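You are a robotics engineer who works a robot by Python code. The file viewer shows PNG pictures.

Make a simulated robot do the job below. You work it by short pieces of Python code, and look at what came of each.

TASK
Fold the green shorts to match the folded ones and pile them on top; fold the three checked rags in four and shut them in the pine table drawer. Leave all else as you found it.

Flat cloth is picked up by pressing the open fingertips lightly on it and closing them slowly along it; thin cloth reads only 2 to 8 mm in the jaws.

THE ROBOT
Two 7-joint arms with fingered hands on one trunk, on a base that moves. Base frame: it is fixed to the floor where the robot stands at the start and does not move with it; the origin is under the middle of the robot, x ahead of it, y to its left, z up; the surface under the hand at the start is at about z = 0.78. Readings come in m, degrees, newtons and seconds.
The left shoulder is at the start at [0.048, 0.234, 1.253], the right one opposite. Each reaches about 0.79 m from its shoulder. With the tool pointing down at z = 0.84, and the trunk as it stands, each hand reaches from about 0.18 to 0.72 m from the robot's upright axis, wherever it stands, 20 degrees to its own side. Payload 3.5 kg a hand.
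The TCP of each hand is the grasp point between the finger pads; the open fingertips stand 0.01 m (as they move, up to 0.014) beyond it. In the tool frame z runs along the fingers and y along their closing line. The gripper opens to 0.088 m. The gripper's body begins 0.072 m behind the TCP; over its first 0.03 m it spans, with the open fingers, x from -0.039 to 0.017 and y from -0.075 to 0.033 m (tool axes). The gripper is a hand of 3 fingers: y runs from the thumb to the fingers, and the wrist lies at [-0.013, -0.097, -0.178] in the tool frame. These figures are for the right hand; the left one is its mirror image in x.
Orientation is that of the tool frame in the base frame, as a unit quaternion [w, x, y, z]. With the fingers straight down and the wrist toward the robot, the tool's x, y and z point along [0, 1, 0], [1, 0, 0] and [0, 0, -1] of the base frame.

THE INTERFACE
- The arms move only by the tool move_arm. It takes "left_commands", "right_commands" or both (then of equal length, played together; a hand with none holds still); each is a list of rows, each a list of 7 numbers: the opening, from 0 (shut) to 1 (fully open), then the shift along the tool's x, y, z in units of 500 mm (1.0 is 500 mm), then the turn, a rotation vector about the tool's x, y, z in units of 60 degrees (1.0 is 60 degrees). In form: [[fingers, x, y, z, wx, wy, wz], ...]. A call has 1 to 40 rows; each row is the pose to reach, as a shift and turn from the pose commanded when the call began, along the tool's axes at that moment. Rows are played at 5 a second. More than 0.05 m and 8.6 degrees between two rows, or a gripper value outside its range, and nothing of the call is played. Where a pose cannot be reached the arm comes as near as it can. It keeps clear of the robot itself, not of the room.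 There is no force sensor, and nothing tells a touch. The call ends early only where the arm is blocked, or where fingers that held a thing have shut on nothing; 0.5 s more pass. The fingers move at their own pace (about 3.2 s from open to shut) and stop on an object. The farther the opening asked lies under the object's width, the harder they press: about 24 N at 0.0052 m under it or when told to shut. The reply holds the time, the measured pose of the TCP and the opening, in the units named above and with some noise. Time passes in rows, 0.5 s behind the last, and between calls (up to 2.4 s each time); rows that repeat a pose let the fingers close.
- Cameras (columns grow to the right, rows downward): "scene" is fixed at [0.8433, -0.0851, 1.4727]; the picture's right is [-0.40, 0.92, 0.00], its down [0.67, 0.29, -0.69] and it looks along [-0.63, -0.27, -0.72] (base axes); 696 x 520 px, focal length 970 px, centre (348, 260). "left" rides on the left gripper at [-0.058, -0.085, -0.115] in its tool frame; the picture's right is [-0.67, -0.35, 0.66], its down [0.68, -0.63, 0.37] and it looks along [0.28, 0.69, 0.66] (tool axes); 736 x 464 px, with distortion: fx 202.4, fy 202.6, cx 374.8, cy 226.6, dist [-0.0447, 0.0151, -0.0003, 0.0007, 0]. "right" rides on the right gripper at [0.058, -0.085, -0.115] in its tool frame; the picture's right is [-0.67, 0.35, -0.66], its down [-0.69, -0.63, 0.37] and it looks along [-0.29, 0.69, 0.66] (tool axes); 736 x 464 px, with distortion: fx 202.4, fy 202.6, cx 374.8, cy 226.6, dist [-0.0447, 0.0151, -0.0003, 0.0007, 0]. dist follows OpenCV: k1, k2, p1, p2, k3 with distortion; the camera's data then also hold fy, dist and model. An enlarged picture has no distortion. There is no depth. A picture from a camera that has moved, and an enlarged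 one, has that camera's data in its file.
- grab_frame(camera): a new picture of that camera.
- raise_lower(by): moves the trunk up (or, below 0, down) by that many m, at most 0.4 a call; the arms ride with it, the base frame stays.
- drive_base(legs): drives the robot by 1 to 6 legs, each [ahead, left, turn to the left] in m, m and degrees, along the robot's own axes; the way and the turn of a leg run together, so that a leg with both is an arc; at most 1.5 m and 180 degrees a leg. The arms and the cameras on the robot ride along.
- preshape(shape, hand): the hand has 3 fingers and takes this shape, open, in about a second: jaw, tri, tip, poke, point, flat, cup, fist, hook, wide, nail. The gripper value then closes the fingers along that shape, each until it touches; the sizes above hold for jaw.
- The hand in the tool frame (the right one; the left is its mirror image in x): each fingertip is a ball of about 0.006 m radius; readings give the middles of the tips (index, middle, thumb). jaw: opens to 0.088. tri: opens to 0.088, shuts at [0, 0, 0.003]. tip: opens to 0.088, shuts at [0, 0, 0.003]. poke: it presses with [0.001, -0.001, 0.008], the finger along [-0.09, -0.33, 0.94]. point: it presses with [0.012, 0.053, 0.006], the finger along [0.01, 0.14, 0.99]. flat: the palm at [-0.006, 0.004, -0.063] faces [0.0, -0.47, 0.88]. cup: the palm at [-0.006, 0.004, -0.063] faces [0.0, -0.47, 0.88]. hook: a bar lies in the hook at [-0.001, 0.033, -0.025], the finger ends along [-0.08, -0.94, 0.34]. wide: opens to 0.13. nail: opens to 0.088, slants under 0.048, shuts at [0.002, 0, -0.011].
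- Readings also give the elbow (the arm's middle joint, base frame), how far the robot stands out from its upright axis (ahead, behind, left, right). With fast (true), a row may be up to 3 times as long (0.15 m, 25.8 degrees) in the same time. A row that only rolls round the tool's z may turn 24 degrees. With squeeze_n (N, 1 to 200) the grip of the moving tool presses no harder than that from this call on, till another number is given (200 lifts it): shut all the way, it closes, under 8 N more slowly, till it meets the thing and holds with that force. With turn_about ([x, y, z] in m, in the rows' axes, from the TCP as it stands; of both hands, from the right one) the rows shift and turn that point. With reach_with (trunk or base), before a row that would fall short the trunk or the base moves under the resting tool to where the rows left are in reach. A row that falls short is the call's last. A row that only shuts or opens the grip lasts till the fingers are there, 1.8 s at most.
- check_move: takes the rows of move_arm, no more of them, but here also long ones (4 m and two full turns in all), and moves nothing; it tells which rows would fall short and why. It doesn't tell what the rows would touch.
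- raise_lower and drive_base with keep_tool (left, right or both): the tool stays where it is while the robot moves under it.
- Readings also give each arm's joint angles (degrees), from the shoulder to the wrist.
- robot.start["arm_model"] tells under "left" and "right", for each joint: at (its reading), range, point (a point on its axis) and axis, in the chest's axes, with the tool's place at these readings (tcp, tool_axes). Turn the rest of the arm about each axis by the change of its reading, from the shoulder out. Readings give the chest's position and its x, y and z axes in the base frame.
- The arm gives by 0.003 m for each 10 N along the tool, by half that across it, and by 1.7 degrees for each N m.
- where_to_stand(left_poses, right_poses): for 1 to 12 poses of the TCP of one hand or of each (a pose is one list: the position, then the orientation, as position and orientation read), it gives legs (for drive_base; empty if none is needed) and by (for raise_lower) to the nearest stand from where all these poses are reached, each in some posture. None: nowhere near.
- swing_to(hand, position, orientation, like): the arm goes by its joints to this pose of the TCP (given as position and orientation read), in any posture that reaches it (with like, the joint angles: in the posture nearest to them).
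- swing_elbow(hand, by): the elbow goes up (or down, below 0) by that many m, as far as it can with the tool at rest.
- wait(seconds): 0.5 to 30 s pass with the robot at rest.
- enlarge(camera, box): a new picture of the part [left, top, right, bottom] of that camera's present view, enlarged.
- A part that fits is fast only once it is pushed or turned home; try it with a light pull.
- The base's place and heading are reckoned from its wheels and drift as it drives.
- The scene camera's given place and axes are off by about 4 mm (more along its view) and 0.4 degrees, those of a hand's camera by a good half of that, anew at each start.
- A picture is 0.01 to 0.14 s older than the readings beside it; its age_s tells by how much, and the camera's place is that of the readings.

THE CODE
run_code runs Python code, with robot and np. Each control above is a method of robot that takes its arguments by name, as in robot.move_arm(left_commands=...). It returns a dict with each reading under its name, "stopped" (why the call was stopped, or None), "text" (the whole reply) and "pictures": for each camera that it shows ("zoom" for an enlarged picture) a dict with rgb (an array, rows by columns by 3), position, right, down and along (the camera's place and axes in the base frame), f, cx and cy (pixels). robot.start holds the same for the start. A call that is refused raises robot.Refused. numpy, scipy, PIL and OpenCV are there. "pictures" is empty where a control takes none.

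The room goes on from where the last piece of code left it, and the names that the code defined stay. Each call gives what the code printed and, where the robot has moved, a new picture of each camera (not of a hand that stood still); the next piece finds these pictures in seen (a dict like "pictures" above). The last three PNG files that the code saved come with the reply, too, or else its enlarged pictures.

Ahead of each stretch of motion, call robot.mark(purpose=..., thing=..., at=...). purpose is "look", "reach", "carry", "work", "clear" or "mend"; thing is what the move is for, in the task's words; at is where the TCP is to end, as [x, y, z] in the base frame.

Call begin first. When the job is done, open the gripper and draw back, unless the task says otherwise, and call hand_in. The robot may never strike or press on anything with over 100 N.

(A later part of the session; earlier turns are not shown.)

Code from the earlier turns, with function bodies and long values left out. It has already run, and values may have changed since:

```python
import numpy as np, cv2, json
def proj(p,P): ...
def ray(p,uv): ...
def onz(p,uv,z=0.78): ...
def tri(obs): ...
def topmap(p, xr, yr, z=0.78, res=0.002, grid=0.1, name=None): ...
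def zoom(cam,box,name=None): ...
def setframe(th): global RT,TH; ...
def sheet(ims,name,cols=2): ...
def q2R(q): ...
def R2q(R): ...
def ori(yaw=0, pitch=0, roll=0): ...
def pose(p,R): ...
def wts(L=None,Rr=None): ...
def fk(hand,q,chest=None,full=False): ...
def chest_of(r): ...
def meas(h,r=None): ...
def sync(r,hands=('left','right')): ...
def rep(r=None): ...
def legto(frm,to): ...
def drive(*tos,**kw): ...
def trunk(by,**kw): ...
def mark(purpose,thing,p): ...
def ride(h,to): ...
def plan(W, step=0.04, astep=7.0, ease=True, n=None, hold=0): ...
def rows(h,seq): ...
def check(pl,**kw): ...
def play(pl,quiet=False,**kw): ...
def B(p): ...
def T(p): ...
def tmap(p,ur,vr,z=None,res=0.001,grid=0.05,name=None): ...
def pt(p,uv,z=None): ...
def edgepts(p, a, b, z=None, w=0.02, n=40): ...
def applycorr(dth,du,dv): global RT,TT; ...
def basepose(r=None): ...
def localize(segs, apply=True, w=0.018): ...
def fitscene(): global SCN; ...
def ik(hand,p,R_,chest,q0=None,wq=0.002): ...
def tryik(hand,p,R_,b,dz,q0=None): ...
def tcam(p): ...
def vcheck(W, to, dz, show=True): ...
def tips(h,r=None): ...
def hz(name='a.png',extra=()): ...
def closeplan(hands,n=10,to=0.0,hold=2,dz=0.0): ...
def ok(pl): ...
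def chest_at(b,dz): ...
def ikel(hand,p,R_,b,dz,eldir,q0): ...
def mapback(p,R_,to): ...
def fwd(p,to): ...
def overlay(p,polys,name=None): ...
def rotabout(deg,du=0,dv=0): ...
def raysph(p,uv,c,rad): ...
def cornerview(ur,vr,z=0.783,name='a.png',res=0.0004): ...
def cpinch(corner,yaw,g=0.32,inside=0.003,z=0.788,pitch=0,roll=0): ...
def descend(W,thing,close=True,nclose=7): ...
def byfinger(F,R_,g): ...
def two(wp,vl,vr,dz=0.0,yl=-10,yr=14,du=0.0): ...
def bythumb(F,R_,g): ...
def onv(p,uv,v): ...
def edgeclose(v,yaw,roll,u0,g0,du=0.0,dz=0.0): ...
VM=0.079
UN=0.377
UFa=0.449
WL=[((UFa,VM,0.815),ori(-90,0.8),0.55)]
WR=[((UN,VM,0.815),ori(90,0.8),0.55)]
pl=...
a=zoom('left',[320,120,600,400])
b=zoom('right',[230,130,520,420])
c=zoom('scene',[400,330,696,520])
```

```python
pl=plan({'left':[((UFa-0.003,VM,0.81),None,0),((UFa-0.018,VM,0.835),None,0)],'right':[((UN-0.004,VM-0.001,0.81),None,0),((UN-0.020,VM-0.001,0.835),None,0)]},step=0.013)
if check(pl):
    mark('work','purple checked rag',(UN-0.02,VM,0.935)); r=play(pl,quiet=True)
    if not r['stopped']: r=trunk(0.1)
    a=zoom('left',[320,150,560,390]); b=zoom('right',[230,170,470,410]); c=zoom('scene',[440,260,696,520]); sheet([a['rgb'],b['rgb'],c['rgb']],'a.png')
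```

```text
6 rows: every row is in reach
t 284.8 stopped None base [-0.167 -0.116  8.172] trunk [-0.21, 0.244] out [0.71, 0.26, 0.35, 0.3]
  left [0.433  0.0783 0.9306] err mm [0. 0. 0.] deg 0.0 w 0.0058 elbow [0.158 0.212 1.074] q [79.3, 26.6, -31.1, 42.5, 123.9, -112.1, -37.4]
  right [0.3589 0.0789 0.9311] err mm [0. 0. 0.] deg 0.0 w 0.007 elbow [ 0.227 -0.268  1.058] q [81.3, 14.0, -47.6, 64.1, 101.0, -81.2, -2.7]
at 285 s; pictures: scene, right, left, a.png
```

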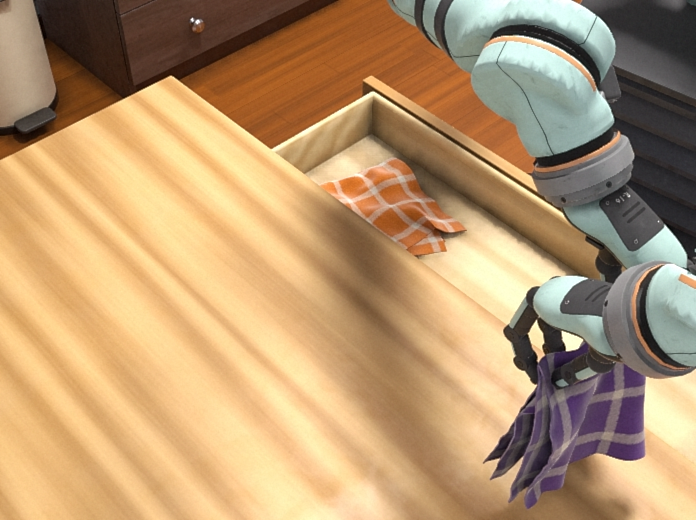

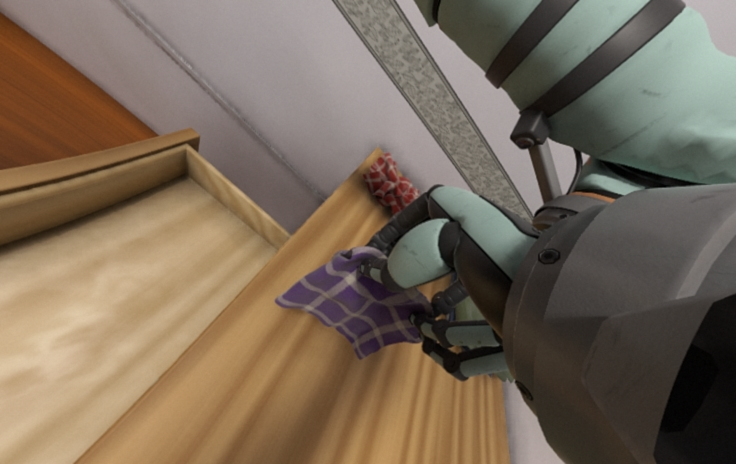

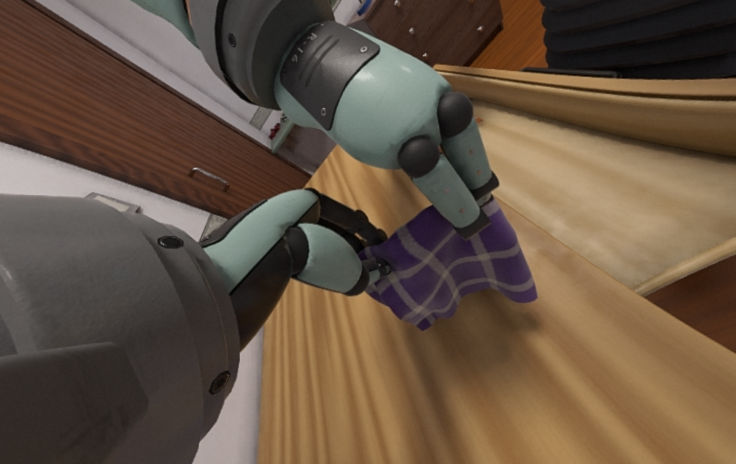

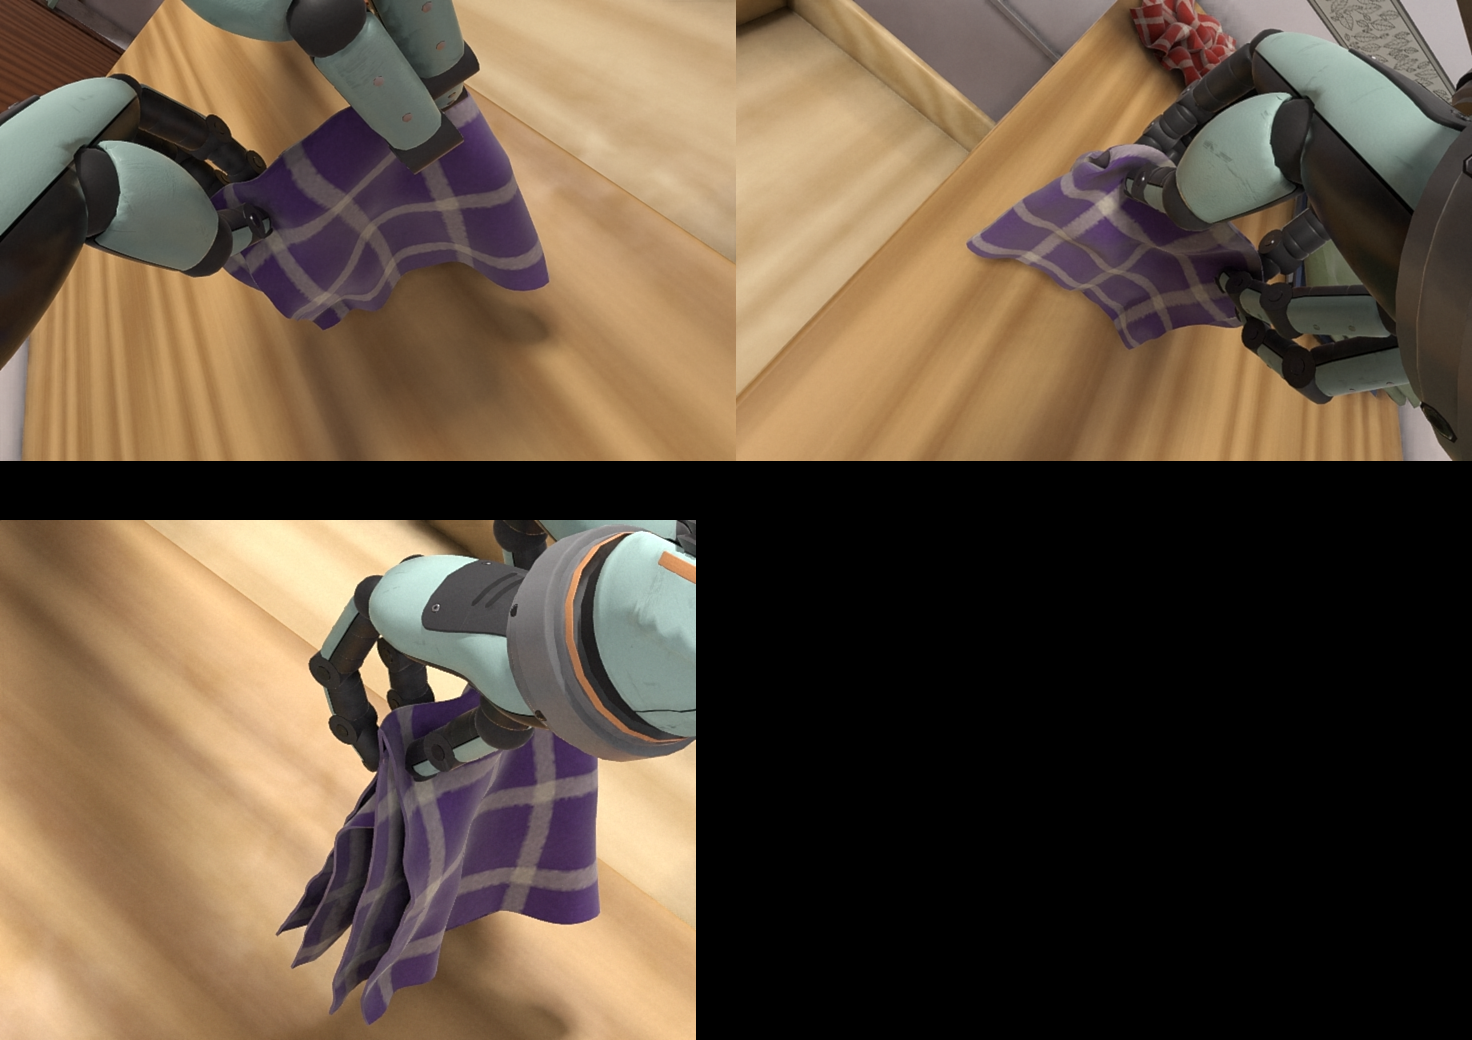

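```python
def lay4(wp,du=0.0735):
    return {'right':[((u,v,z),ori(90,p),0) for u,v,z,p in wp],'left':[((u+du,v,z),ori(-90,-p),0) for u,v,z,p in wp]}
wp=[(0.26,0.075,0.925,0),(0.19,0.062,0.87,0),(0.181,0.04,0.812,0),(0.181,0.0,0.79,2),(0.181,-0.05,0.772,4),(0.181,-0.10,0.75,7),(0.181,-0.143,0.722,10),(0.181,-0.165,0.706,12)]
print(ok(plan(lay4(wp),step=0.03)))
pl=plan(lay4(wp[:5]),step=[0.035,0.03,0.025,0.02,0.02])
if check(pl):
    mark('carry','purple checked rag',wp[-1][:3]); r=play(pl)
    a=zoom('left',[320,150,620,450]); b=zoom('right',[230,130,470,410]); c=zoom('scene',[440,160,696,420]); sheet([a['rgb'],b['rgb'],c['rgb']],'a.png')
```

```text
OK
15 rows: every row is in reach
t 289.8 stopped None base [-0.167 -0.116  8.172] trunk [-0.21, 0.244] out [0.51, 0.26, 0.38, 0.43]
  left [ 0.2536 -0.0503  0.7738] err mm [-0.9 -0.3  1.8] deg 0.3 w 0.0043 elbow [0.055 0.227 0.914] q [45.6, 23.1, -41.7, 94.9, 92.5, -94.4, -14.4]
  right [ 0.1791 -0.0497  0.7735] err mm [-1.9  0.3  1.5] deg 0.4 w 0.007 elbow [ 0.15  -0.442  0.94 ] q [47.0, 36.9, -62.2, 115.8, 69.5, -63.9, 13.6]
   ["left joints allow a turn about the tool's z of: [150.0, -90.0]", "right joints allow a turn about the tool's z of: [100.0, -70.0]"]
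at 290 s; pictures: scene, right, left, a.png
```

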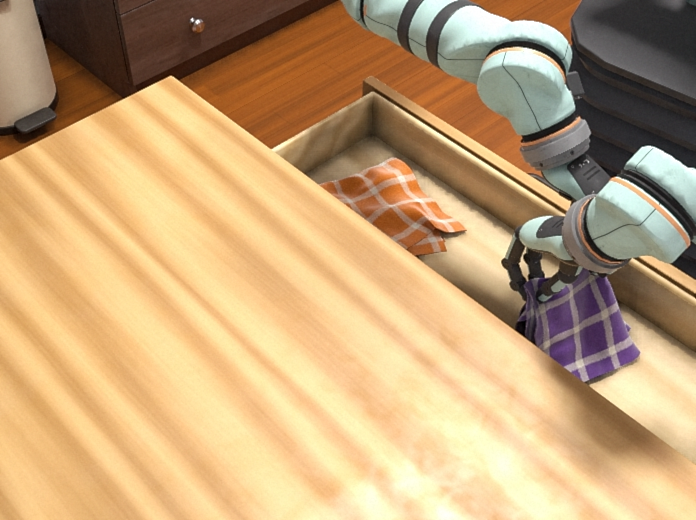

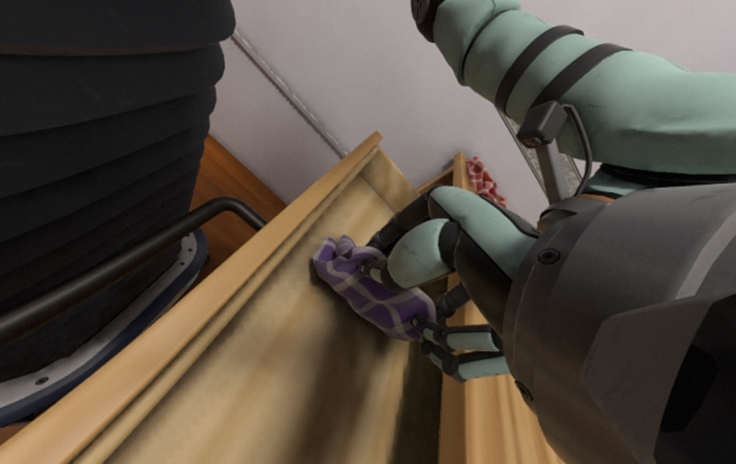

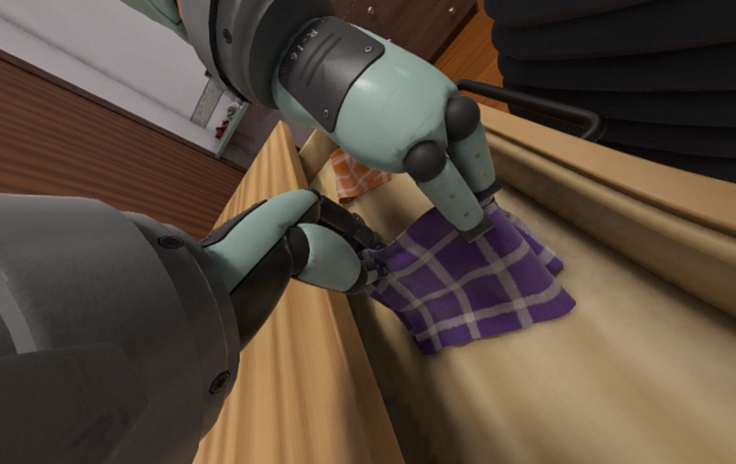

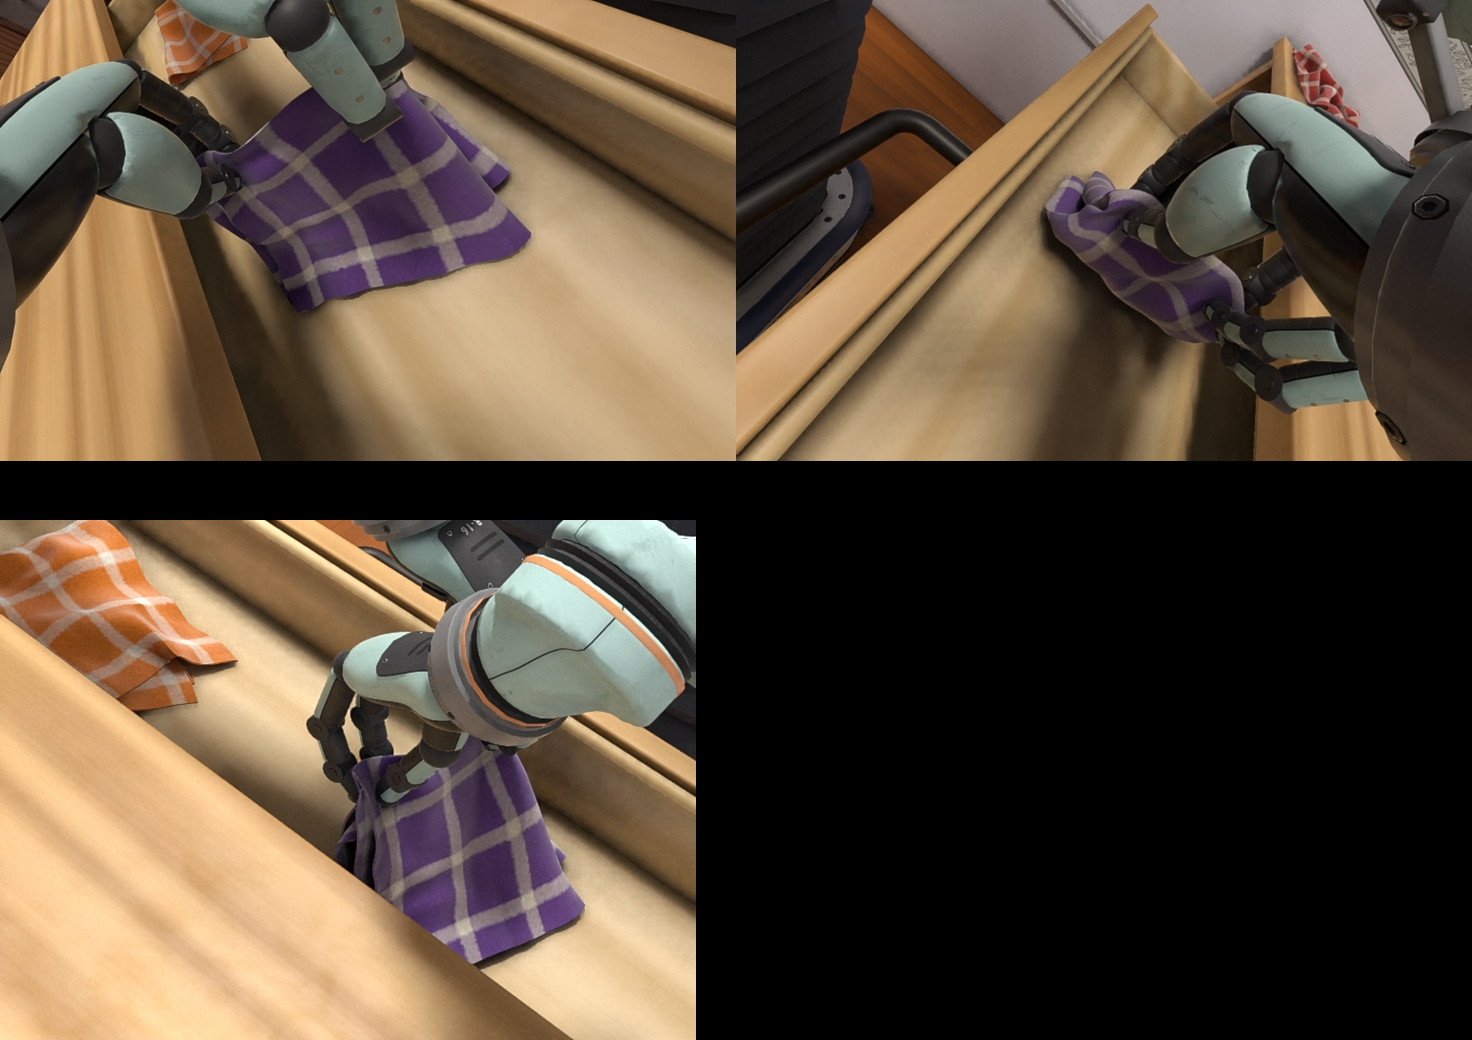

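```python
pl=plan(lay4([(0.183,v,z,p) for u,v,z,p in wp[5:-1]]+[(0.183,-0.163,0.7045,12)],du=0.0725),step=0.018)
if check(pl):
    r=play(pl)
    a=zoom('left',[320,150,700,464]); b=zoom('right',[230,130,470,410]); c=zoom('scene',[400,160,660,400]); sheet([a['rgb'],b['rgb'],c['rgb']],'a.png')
```

```text
9 rows: every row is in reach
t 292.1 stopped None base [-0.167 -0.116  8.172] trunk [-0.21, 0.244] out [0.49, 0.26, 0.3, 0.53]
  left [ 0.2549 -0.1636  0.7061] err mm [-0.6 -0.6  1.6] deg 0.4 w 0.0043 elbow [0.077 0.113 0.912] q [51.4, 2.3, -51.1, 70.6, 75.0, -86.7, -14.6]
  right [ 0.1816 -0.1636  0.7071] err mm [-1.4 -0.6  2.6] deg 0.2 w 0.007 elbow [ 0.084 -0.544  0.958] q [31.8, 55.3, -61.4, 113.0, 82.6, -34.9, -28.4]
   ["left joints allow a turn about the tool's z of: [40.0, -70.0]", "right joints allow a turn about the tool's z of: [100.0, -70.0]"]
at 292 s; pictures: scene, right, left, a.png
```

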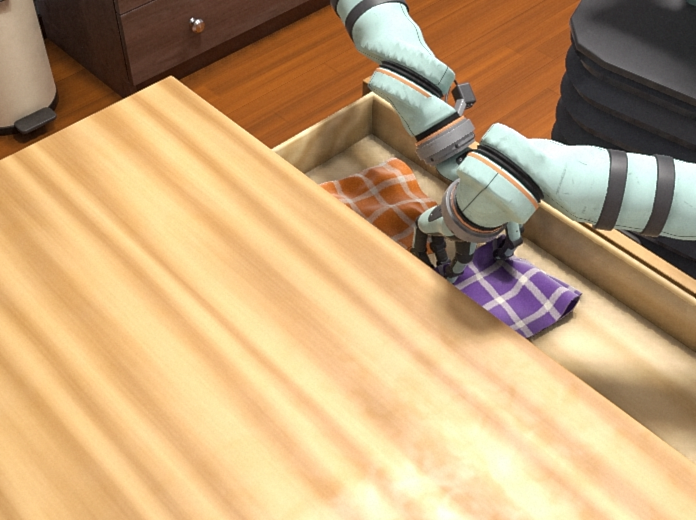

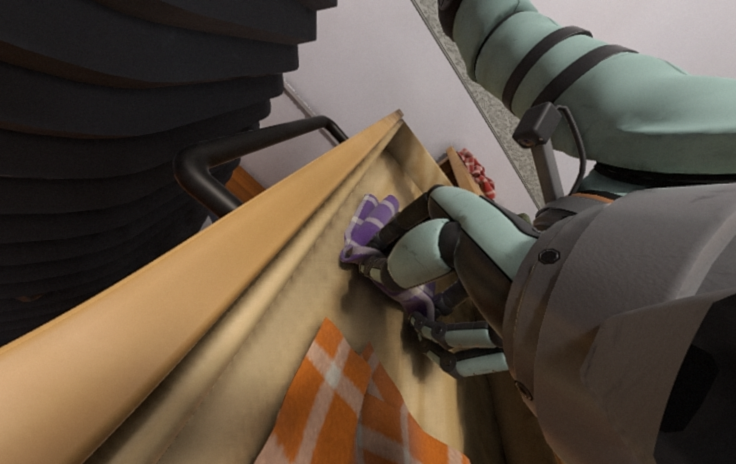

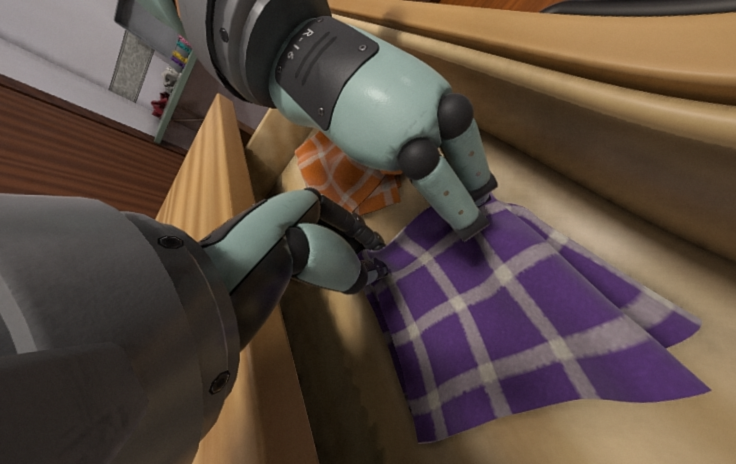

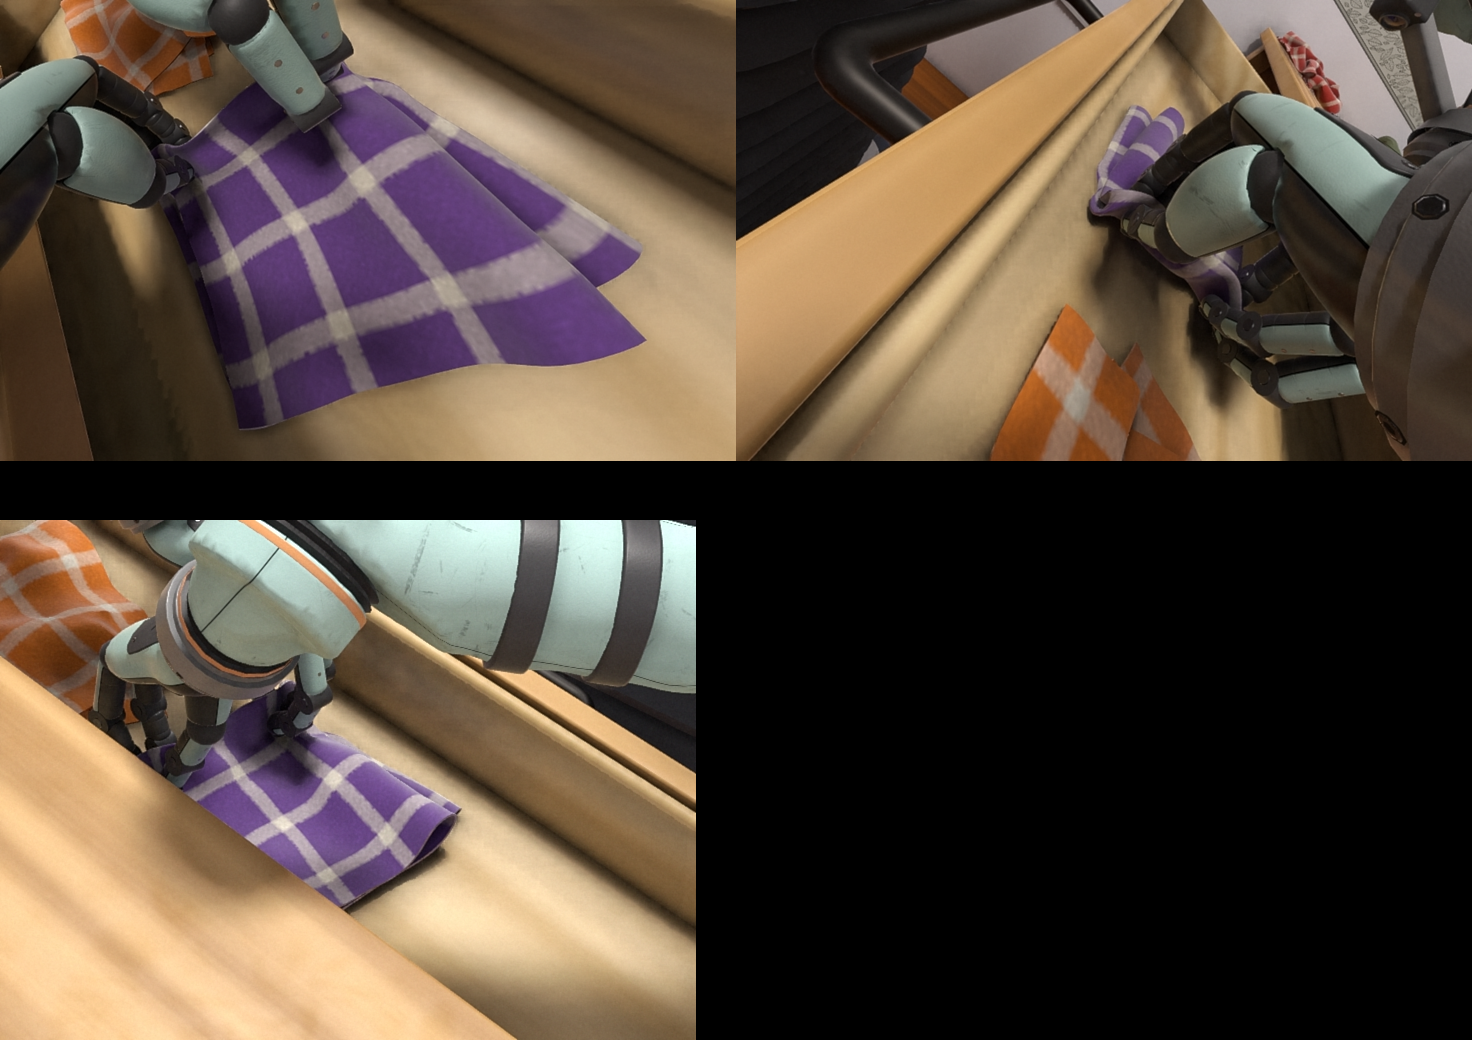

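```python
WR=[((0.183,-0.168,0.709),ori(90,11),0.28),((0.183,-0.175,0.722),ori(90,8),0.42),((0.185,-0.18,0.79),ori(90,2),0.45),((0.205,-0.19,0.85),ori(85,0),0.5),((0.26,-0.19,0.90),ori(70,2),0.55),((0.29,-0.18,0.92),ori(55,8),0.6)]
WL=[((0.2555,-0.168,0.709),ori(-90,-11),0.28),((0.2555,-0.175,0.722),ori(-90,-8),0.42),((0.258,-0.165,0.79),ori(-90,-2),0.45),((0.27,-0.08,0.86),ori(-75,0),0.5),((0.29,0.10,0.89),ori(-38,0),0.5),((0.30,0.28,0.87),ori(-2,0),0.5)]
pl=plan({'left':WL,'right':WR},step=[0.005,0.008,0.025,0.04,0.045,0.045],astep=8)
if check(pl):
    mark('clear','purple checked rag',WL[-1][0]); r=play(pl)
    a=zoom('left',[240,200,500,464]); b=zoom('right',[130,180,420,464]); c=zoom('scene',[310,140,620,380])
    sheet([a['rgb'],c['rgb'],tmap(a,(0.28,0.54),(0.29,0.55),z=0.783,res=0.0004,grid=0.02),tmap(b,(0.11,0.34),(-0.25,0.03),z=0.694,res=0.0004,grid=0.02)],'a.png')
```

```text
21 rows: every row is in reach
t 297.5 stopped None base [-0.167 -0.116  8.172] trunk [-0.21, 0.244] out [0.58, 0.26, 0.57, 0.55]
  left [0.2989 0.2801 0.8704] err mm [-1.1  0.1  0.4] deg 0.3 w 0.043 elbow [-0.065  0.396  1.003] q [28.6, 62.9, -16.3, 110.2, 75.2, -80.1, 47.9]
  right [ 0.2873 -0.1792  0.9227] err mm [-2.7  0.8  2.7] deg 0.3 w 0.053 elbow [ 0.142 -0.559  1.073] q [53.7, 69.3, -47.2, 131.6, 74.8, -62.9, 47.1]
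   ["left joints allow a turn about the tool's z of: [140.0, -70.0]", "right joints allow a turn about the tool's z of: [70.0, -280.0]"]
at 298 s; pictures: scene, right, left, a.png
```

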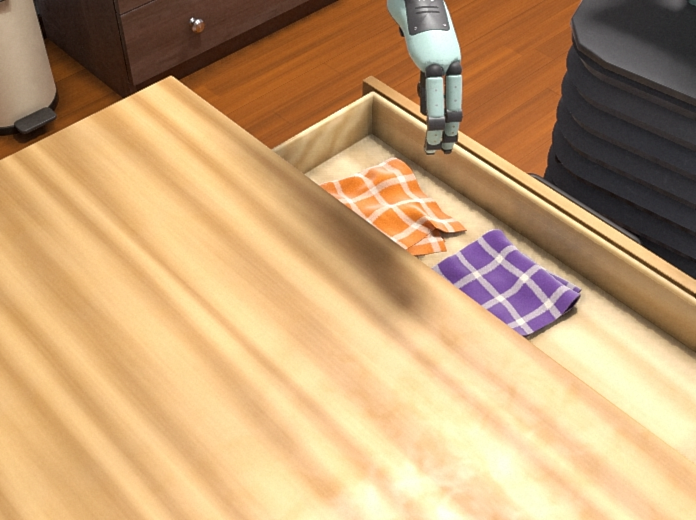

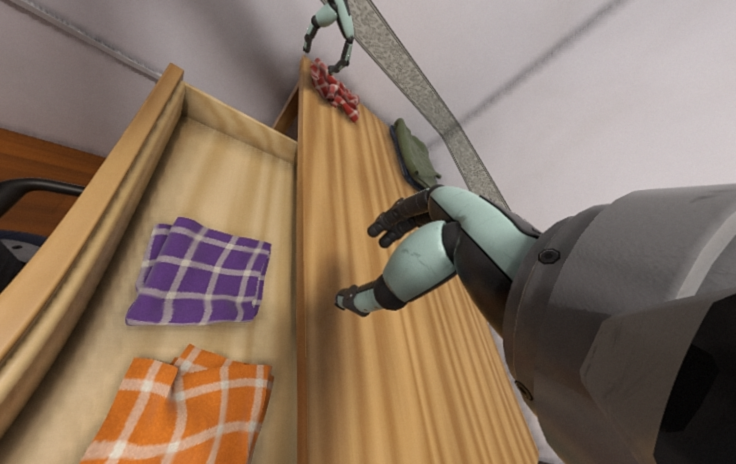

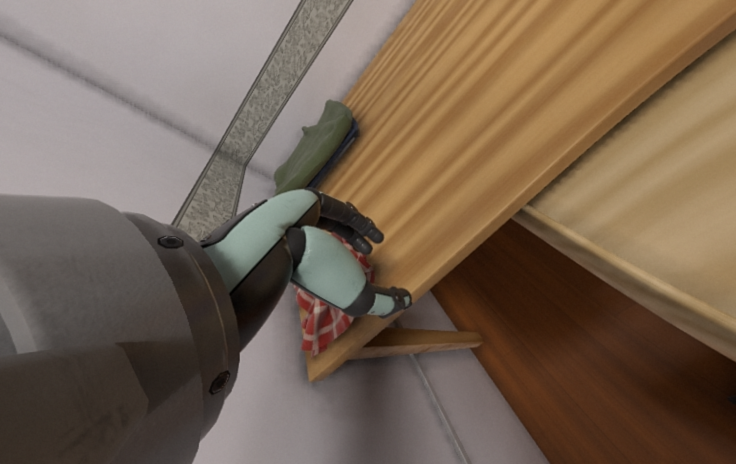

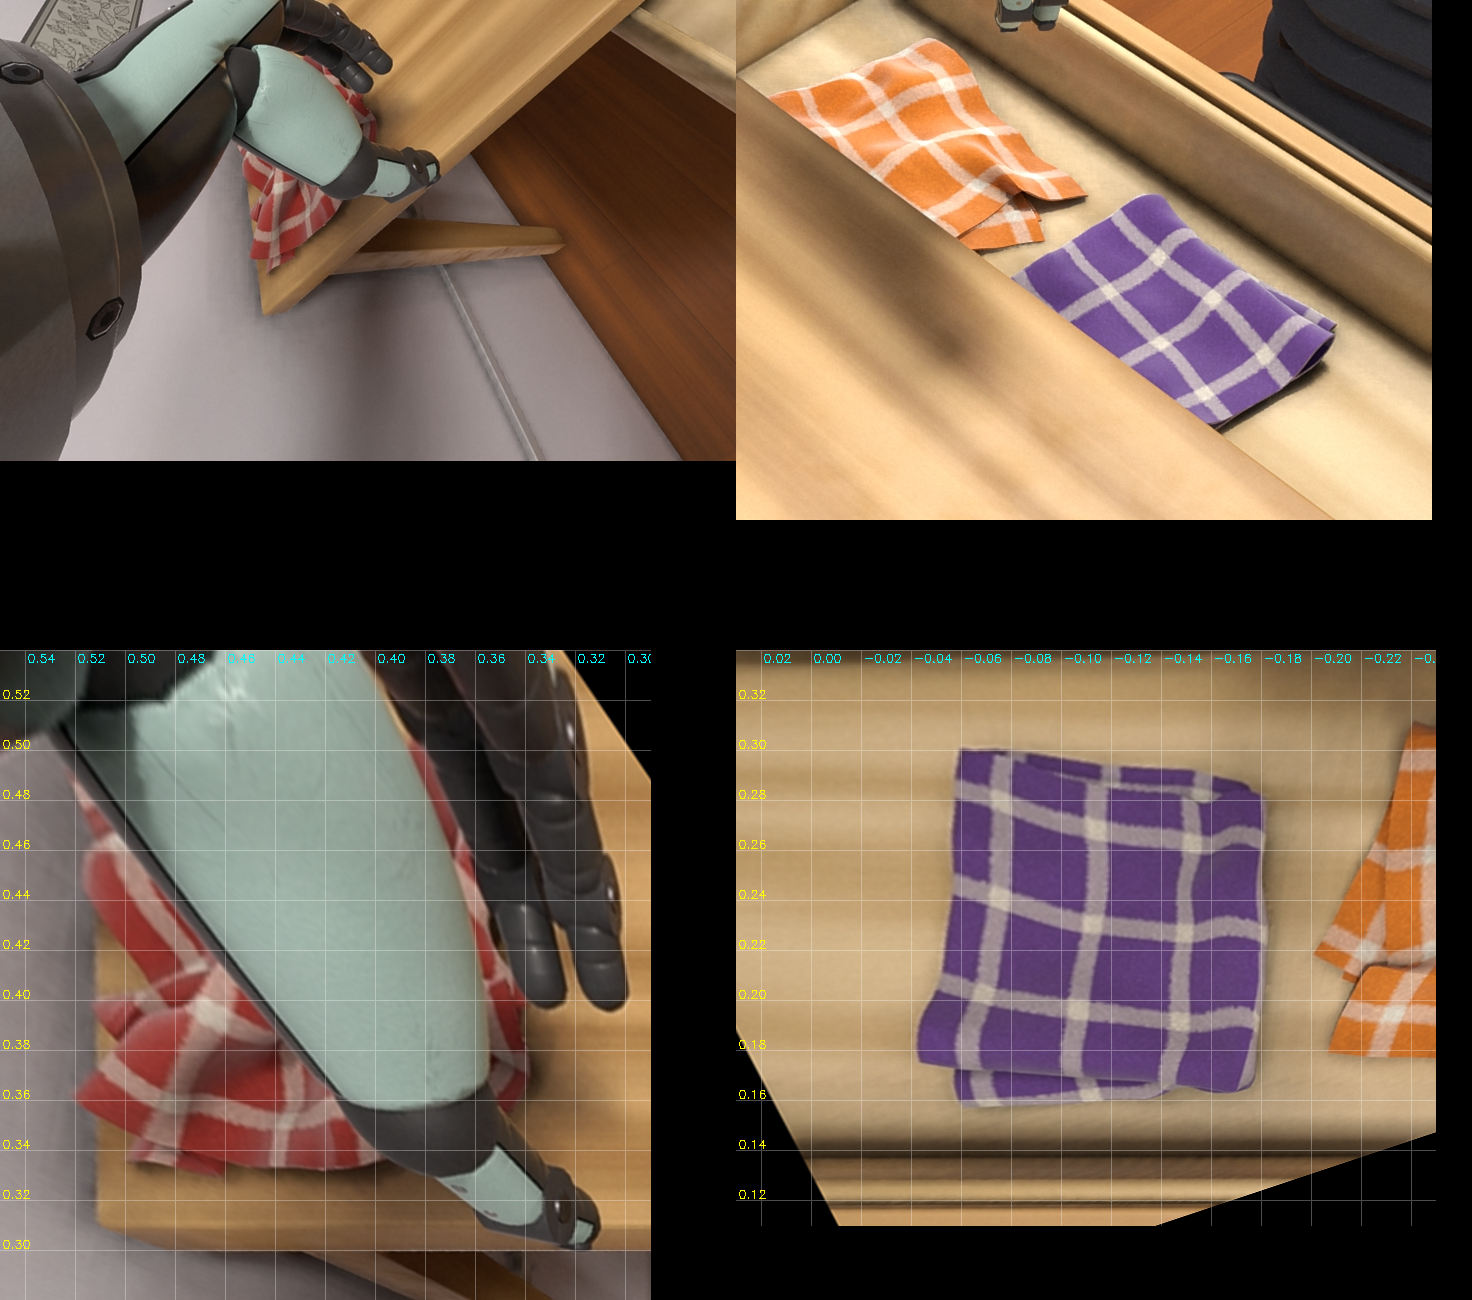

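```python
b=zoom('right',[290,45,380,130]); a=zoom('left',[330,250,420,340])
sheet([a['rgb'],b['rgb'],tmap(b,(0.28,0.54),(0.29,0.55),z=0.783,res=0.0004,grid=0.02)],'a.png')
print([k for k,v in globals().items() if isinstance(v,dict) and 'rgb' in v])
```

```text
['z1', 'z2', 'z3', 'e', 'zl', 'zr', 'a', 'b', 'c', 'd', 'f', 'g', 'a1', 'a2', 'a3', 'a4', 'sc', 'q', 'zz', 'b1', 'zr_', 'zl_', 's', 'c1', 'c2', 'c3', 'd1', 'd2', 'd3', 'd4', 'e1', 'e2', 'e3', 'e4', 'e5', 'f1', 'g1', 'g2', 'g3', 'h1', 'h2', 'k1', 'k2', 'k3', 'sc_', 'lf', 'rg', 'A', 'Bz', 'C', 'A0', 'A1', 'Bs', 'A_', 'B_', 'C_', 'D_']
at 298 s; pictures: a.png
```

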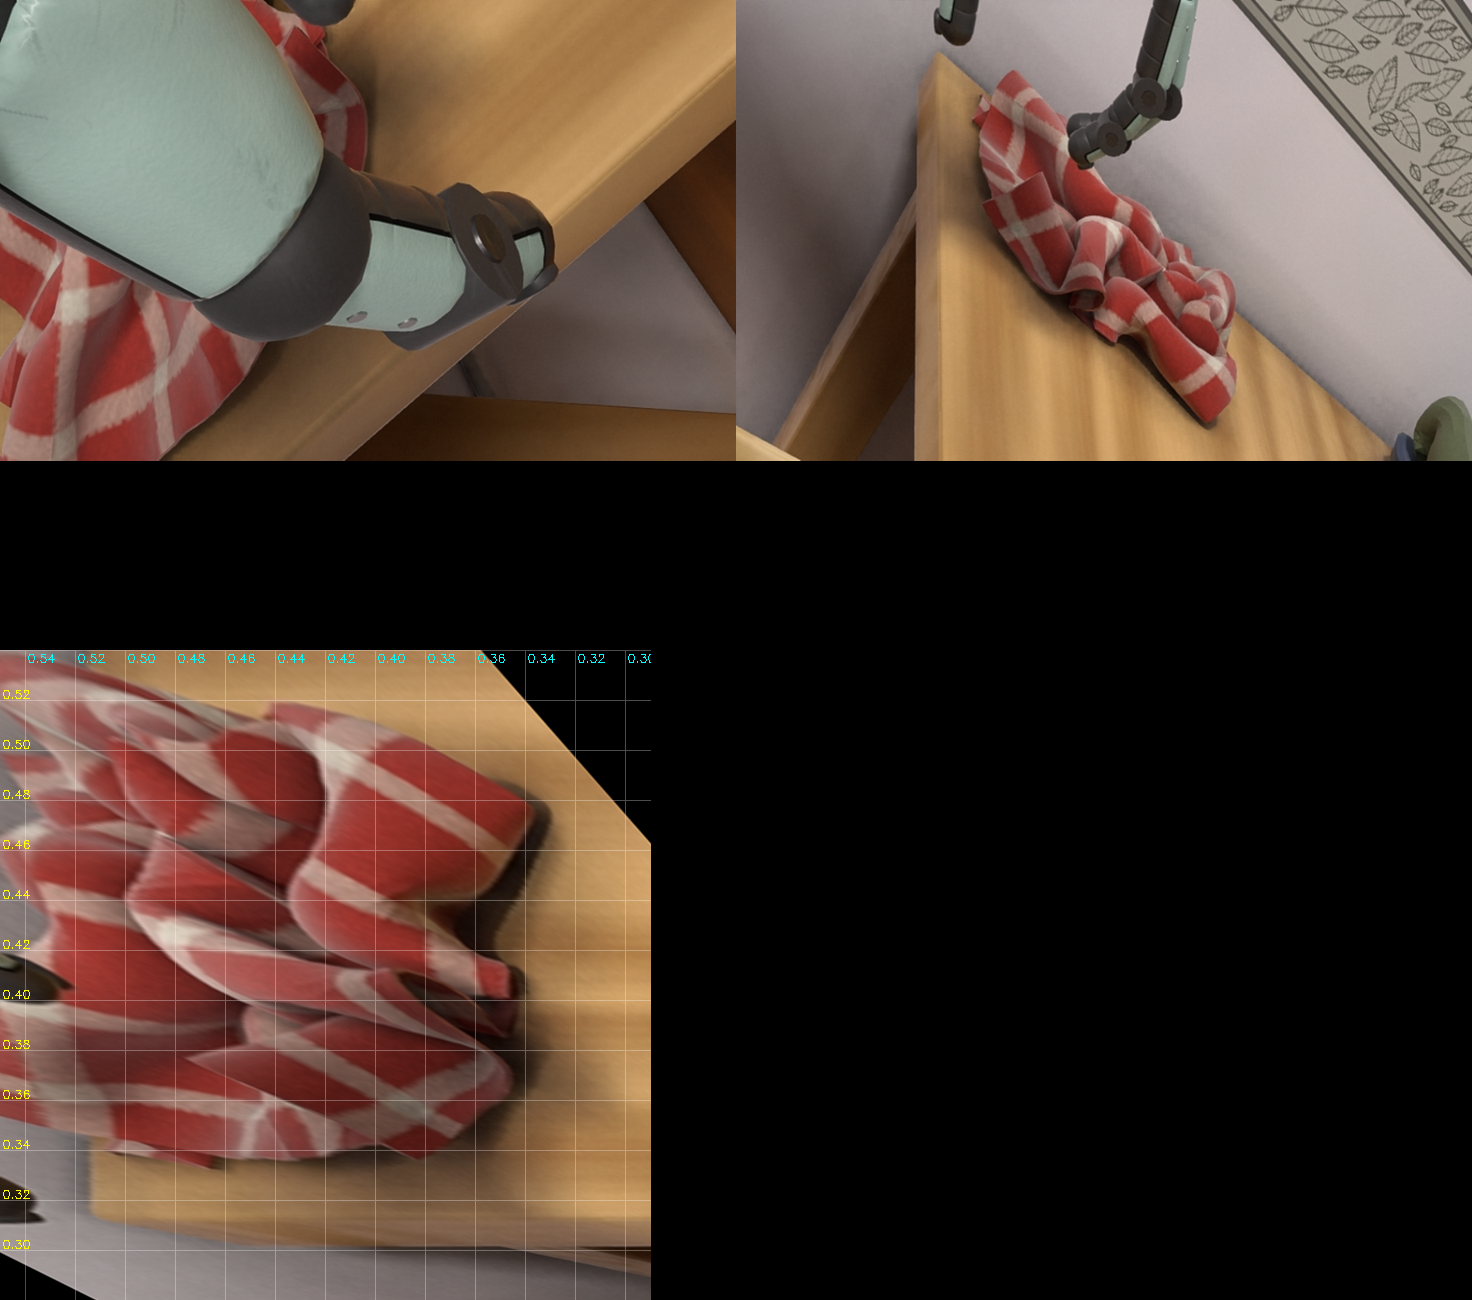

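```python
Rp=ori(0,-3.5)
Wp=[byfinger((0.338,0.358,0.84),Rp,0.5)]
pl=plan({'left':Wp},step=0.03)
if check(pl):
    mark('reach','red checked rag',Wp[-1][0]); r=play(pl); print(tips('left'))
    a=zoom('left',[330,210,470,350]); b=zoom('right',[290,45,380,130]); ur,vr=(0.29,0.45),(0.30,0.46)
    sheet([a['rgb'],b['rgb'],tmap(a,ur,vr,z=0.785,res=0.0003,grid=0.02),tmap(b,ur,vr,z=0.785,res=0.0003,grid=0.02)],'a.png')
```

```text
5 rows: every row is in reach
t 299.0 stopped None base [-0.167 -0.116  8.172] trunk [-0.21, 0.244] out [0.6, 0.26, 0.57, 0.55]
  left [0.3093 0.3577 0.8457] err mm [-0.9 -0.3  1. ] deg 0.4 w 0.043 elbow [-0.065  0.398  1.009] q [29.0, 63.8, -14.9, 94.6, 80.7, -74.9, 33.2]
  right [ 0.2873 -0.1791  0.9227] err mm [-2.7  0.9  2.7] deg 0.3 w 0.053 elbow [ 0.142 -0.559  1.073] q [53.7, 69.3, -47.2, 131.6, 74.8, -62.9, 47.1]
   ["left joints allow a turn about the tool's z of: [100.0, -90.0]"]
[[0.33680781 0.35250552 0.84126655]
 [0.33708778 0.36800491 0.84106528]
 [0.28159192 0.35737302 0.84436714]]
at 299 s; pictures: scene, left, a.png
```

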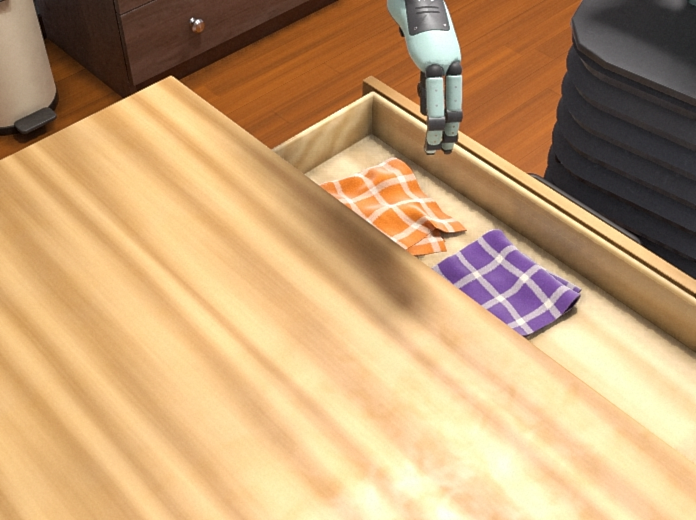

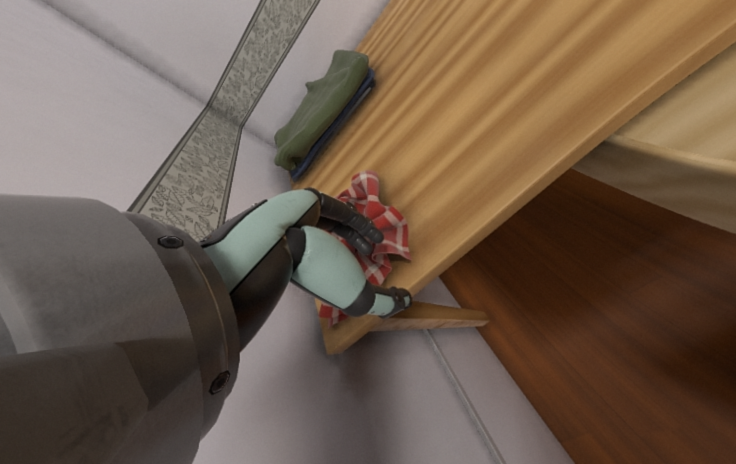

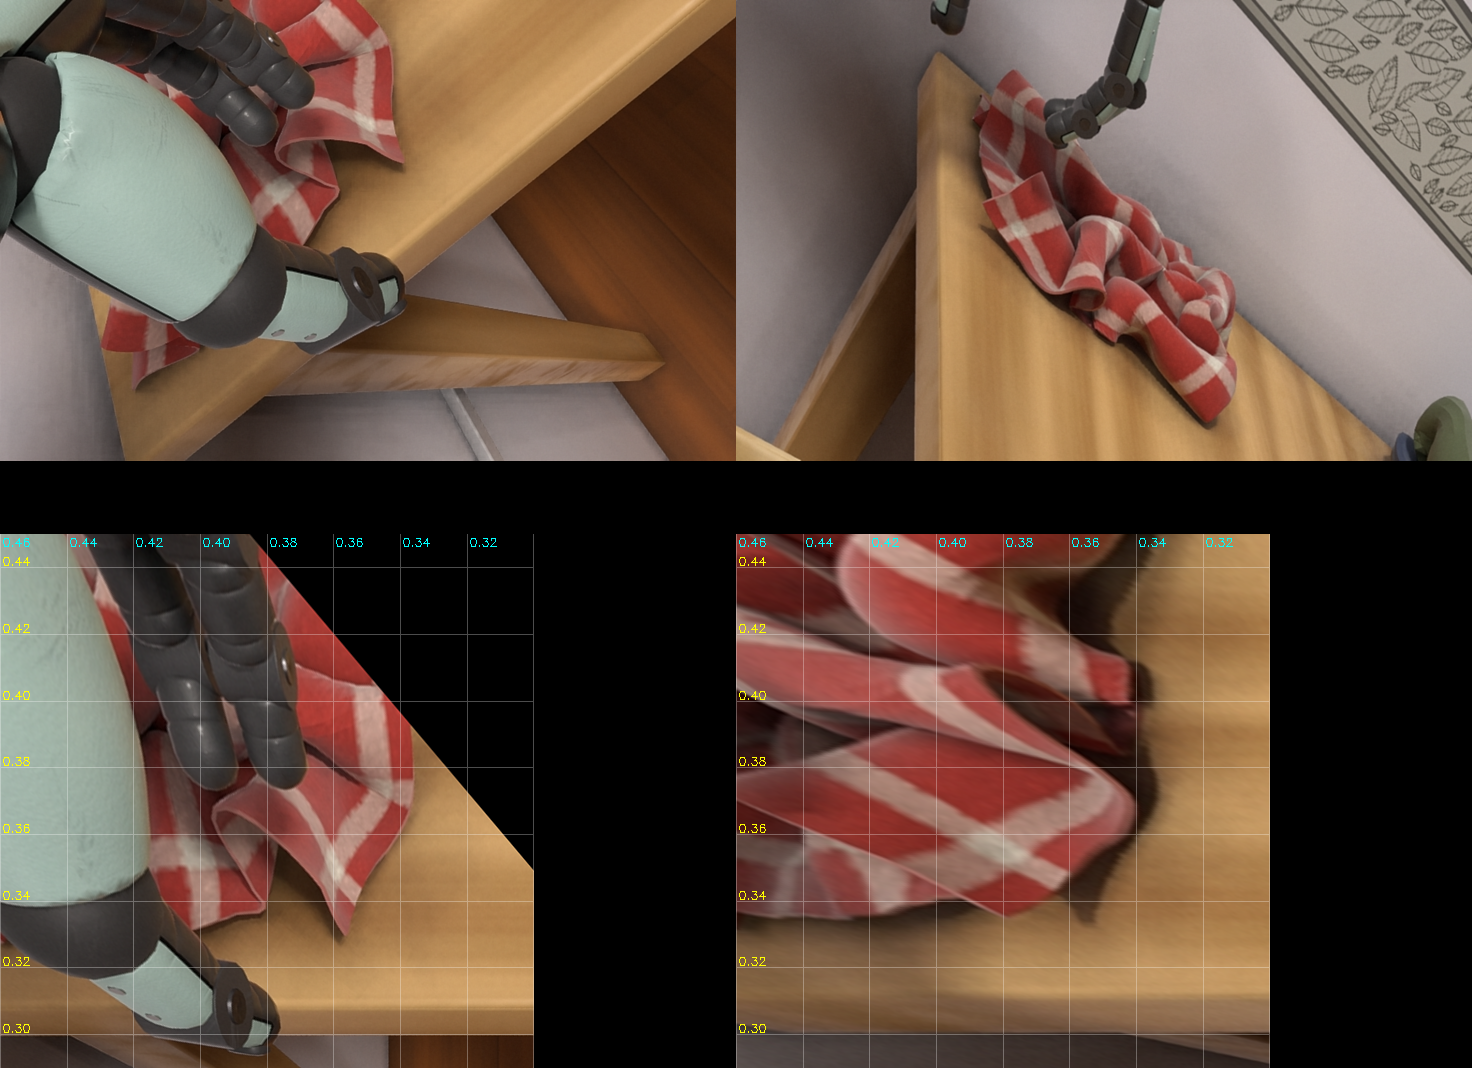

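```python
A_,B_=tcam(a),tcam(b)
for nm,p,q in (('corner',(404,164),(983-736,202)),('looptop',(280,140),(1045-736,172)),('cross',(368,125),(1015-736,224)),('stripe end right edge',(393,125),(997-736,232)),('stripe end near edge',(378,152),(1000-736,195)),('2nd stripe right edge',(390,55),(1050-736,292)),('2nd stripe near',(300,135),(1035-736,178))):
    print(nm,tri([(A_,p),(B_,q)]))
a2=zoom('left',[365,205,425,275]); b2=zoom('right',[308,68,348,108]); sheet([a2['rgb'],b2['rgb']],'a.png')
```

```text
corner (array([0.3267172 , 0.353921  , 0.79437208]), [0.0024803345195441528, 0.0024803345195439125])
looptop (array([0.34875449, 0.37647617, 0.81627598]), [0.002285342907367711, 0.002285342907367658])
cross (array([0.34460277, 0.3566528 , 0.79483013]), [0.001884993561082785, 0.0018849935610827028])
stripe end right edge (array([0.33982229, 0.35117093, 0.78923237]), [0.00014999495006250973, 0.00014999495006265789])
stripe end near edge (array([0.33190656, 0.3566273 , 0.80101013]), [0.002578348707506402, 0.0025783487075063485])
2nd stripe right edge (array([0.3682684 , 0.33970525, 0.78454869]), [0.0034365196056383588, 0.0034365196056380574])
2nd stripe near (array([0.34564562, 0.37063938, 0.81355078]), [0.0013014708541363067, 0.0013014708541362952])
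at 299 s; pictures: a.png
```

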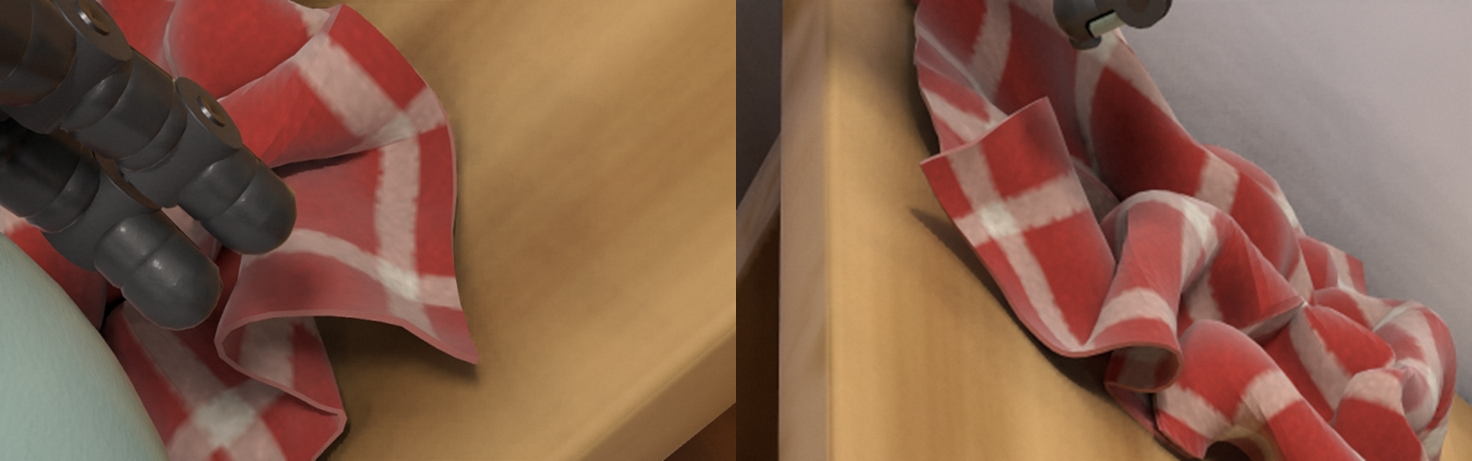

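```python
Rp=ori(0,-3.5); F0=np.array([0.3465,0.3525,0.7832])
pl=plan({'left':[byfinger(F0+[0,-0.002,0.028],Rp,0.5),byfinger(F0,Rp,0.5)]},step=[0.02,0.008])
mark('reach','red checked rag',pl['left'][-1][0]); r=play(pl); print(tips('left'))
a=zoom('left',[330,180,450,300]); b=zoom('right',[300,50,370,125]); sheet([a['rgb'],b['rgb']],'a.png')
```

```text
t 300.8 stopped None base [-0.167 -0.116  8.172] trunk [-0.21, 0.244] out [0.61, 0.26, 0.55, 0.55]
  left [0.3183 0.3515 0.7905] err mm [-0.5 -1.   2.6] deg 0.6 w 0.0432 elbow [-0.059  0.381  0.979] q [28.5, 57.6, -17.9, 88.7, 73.3, -68.3, 28.6]
  right [ 0.2869 -0.1798  0.9226] err mm [-3.1  0.2  2.6] deg 0.3 w 0.053 elbow [ 0.142 -0.559  1.073] q [53.7, 69.2, -47.2, 131.6, 74.8, -62.8, 47.1]
   ["left joints allow a turn about the tool's z of: [90.0, -140.0]"]
[[0.34579764 0.34627354 0.78618376]
 [0.34604988 0.36067259 0.78544651]
 [0.29056738 0.35113481 0.78902748]]
at 301 s; pictures: scene, left, a.png
```

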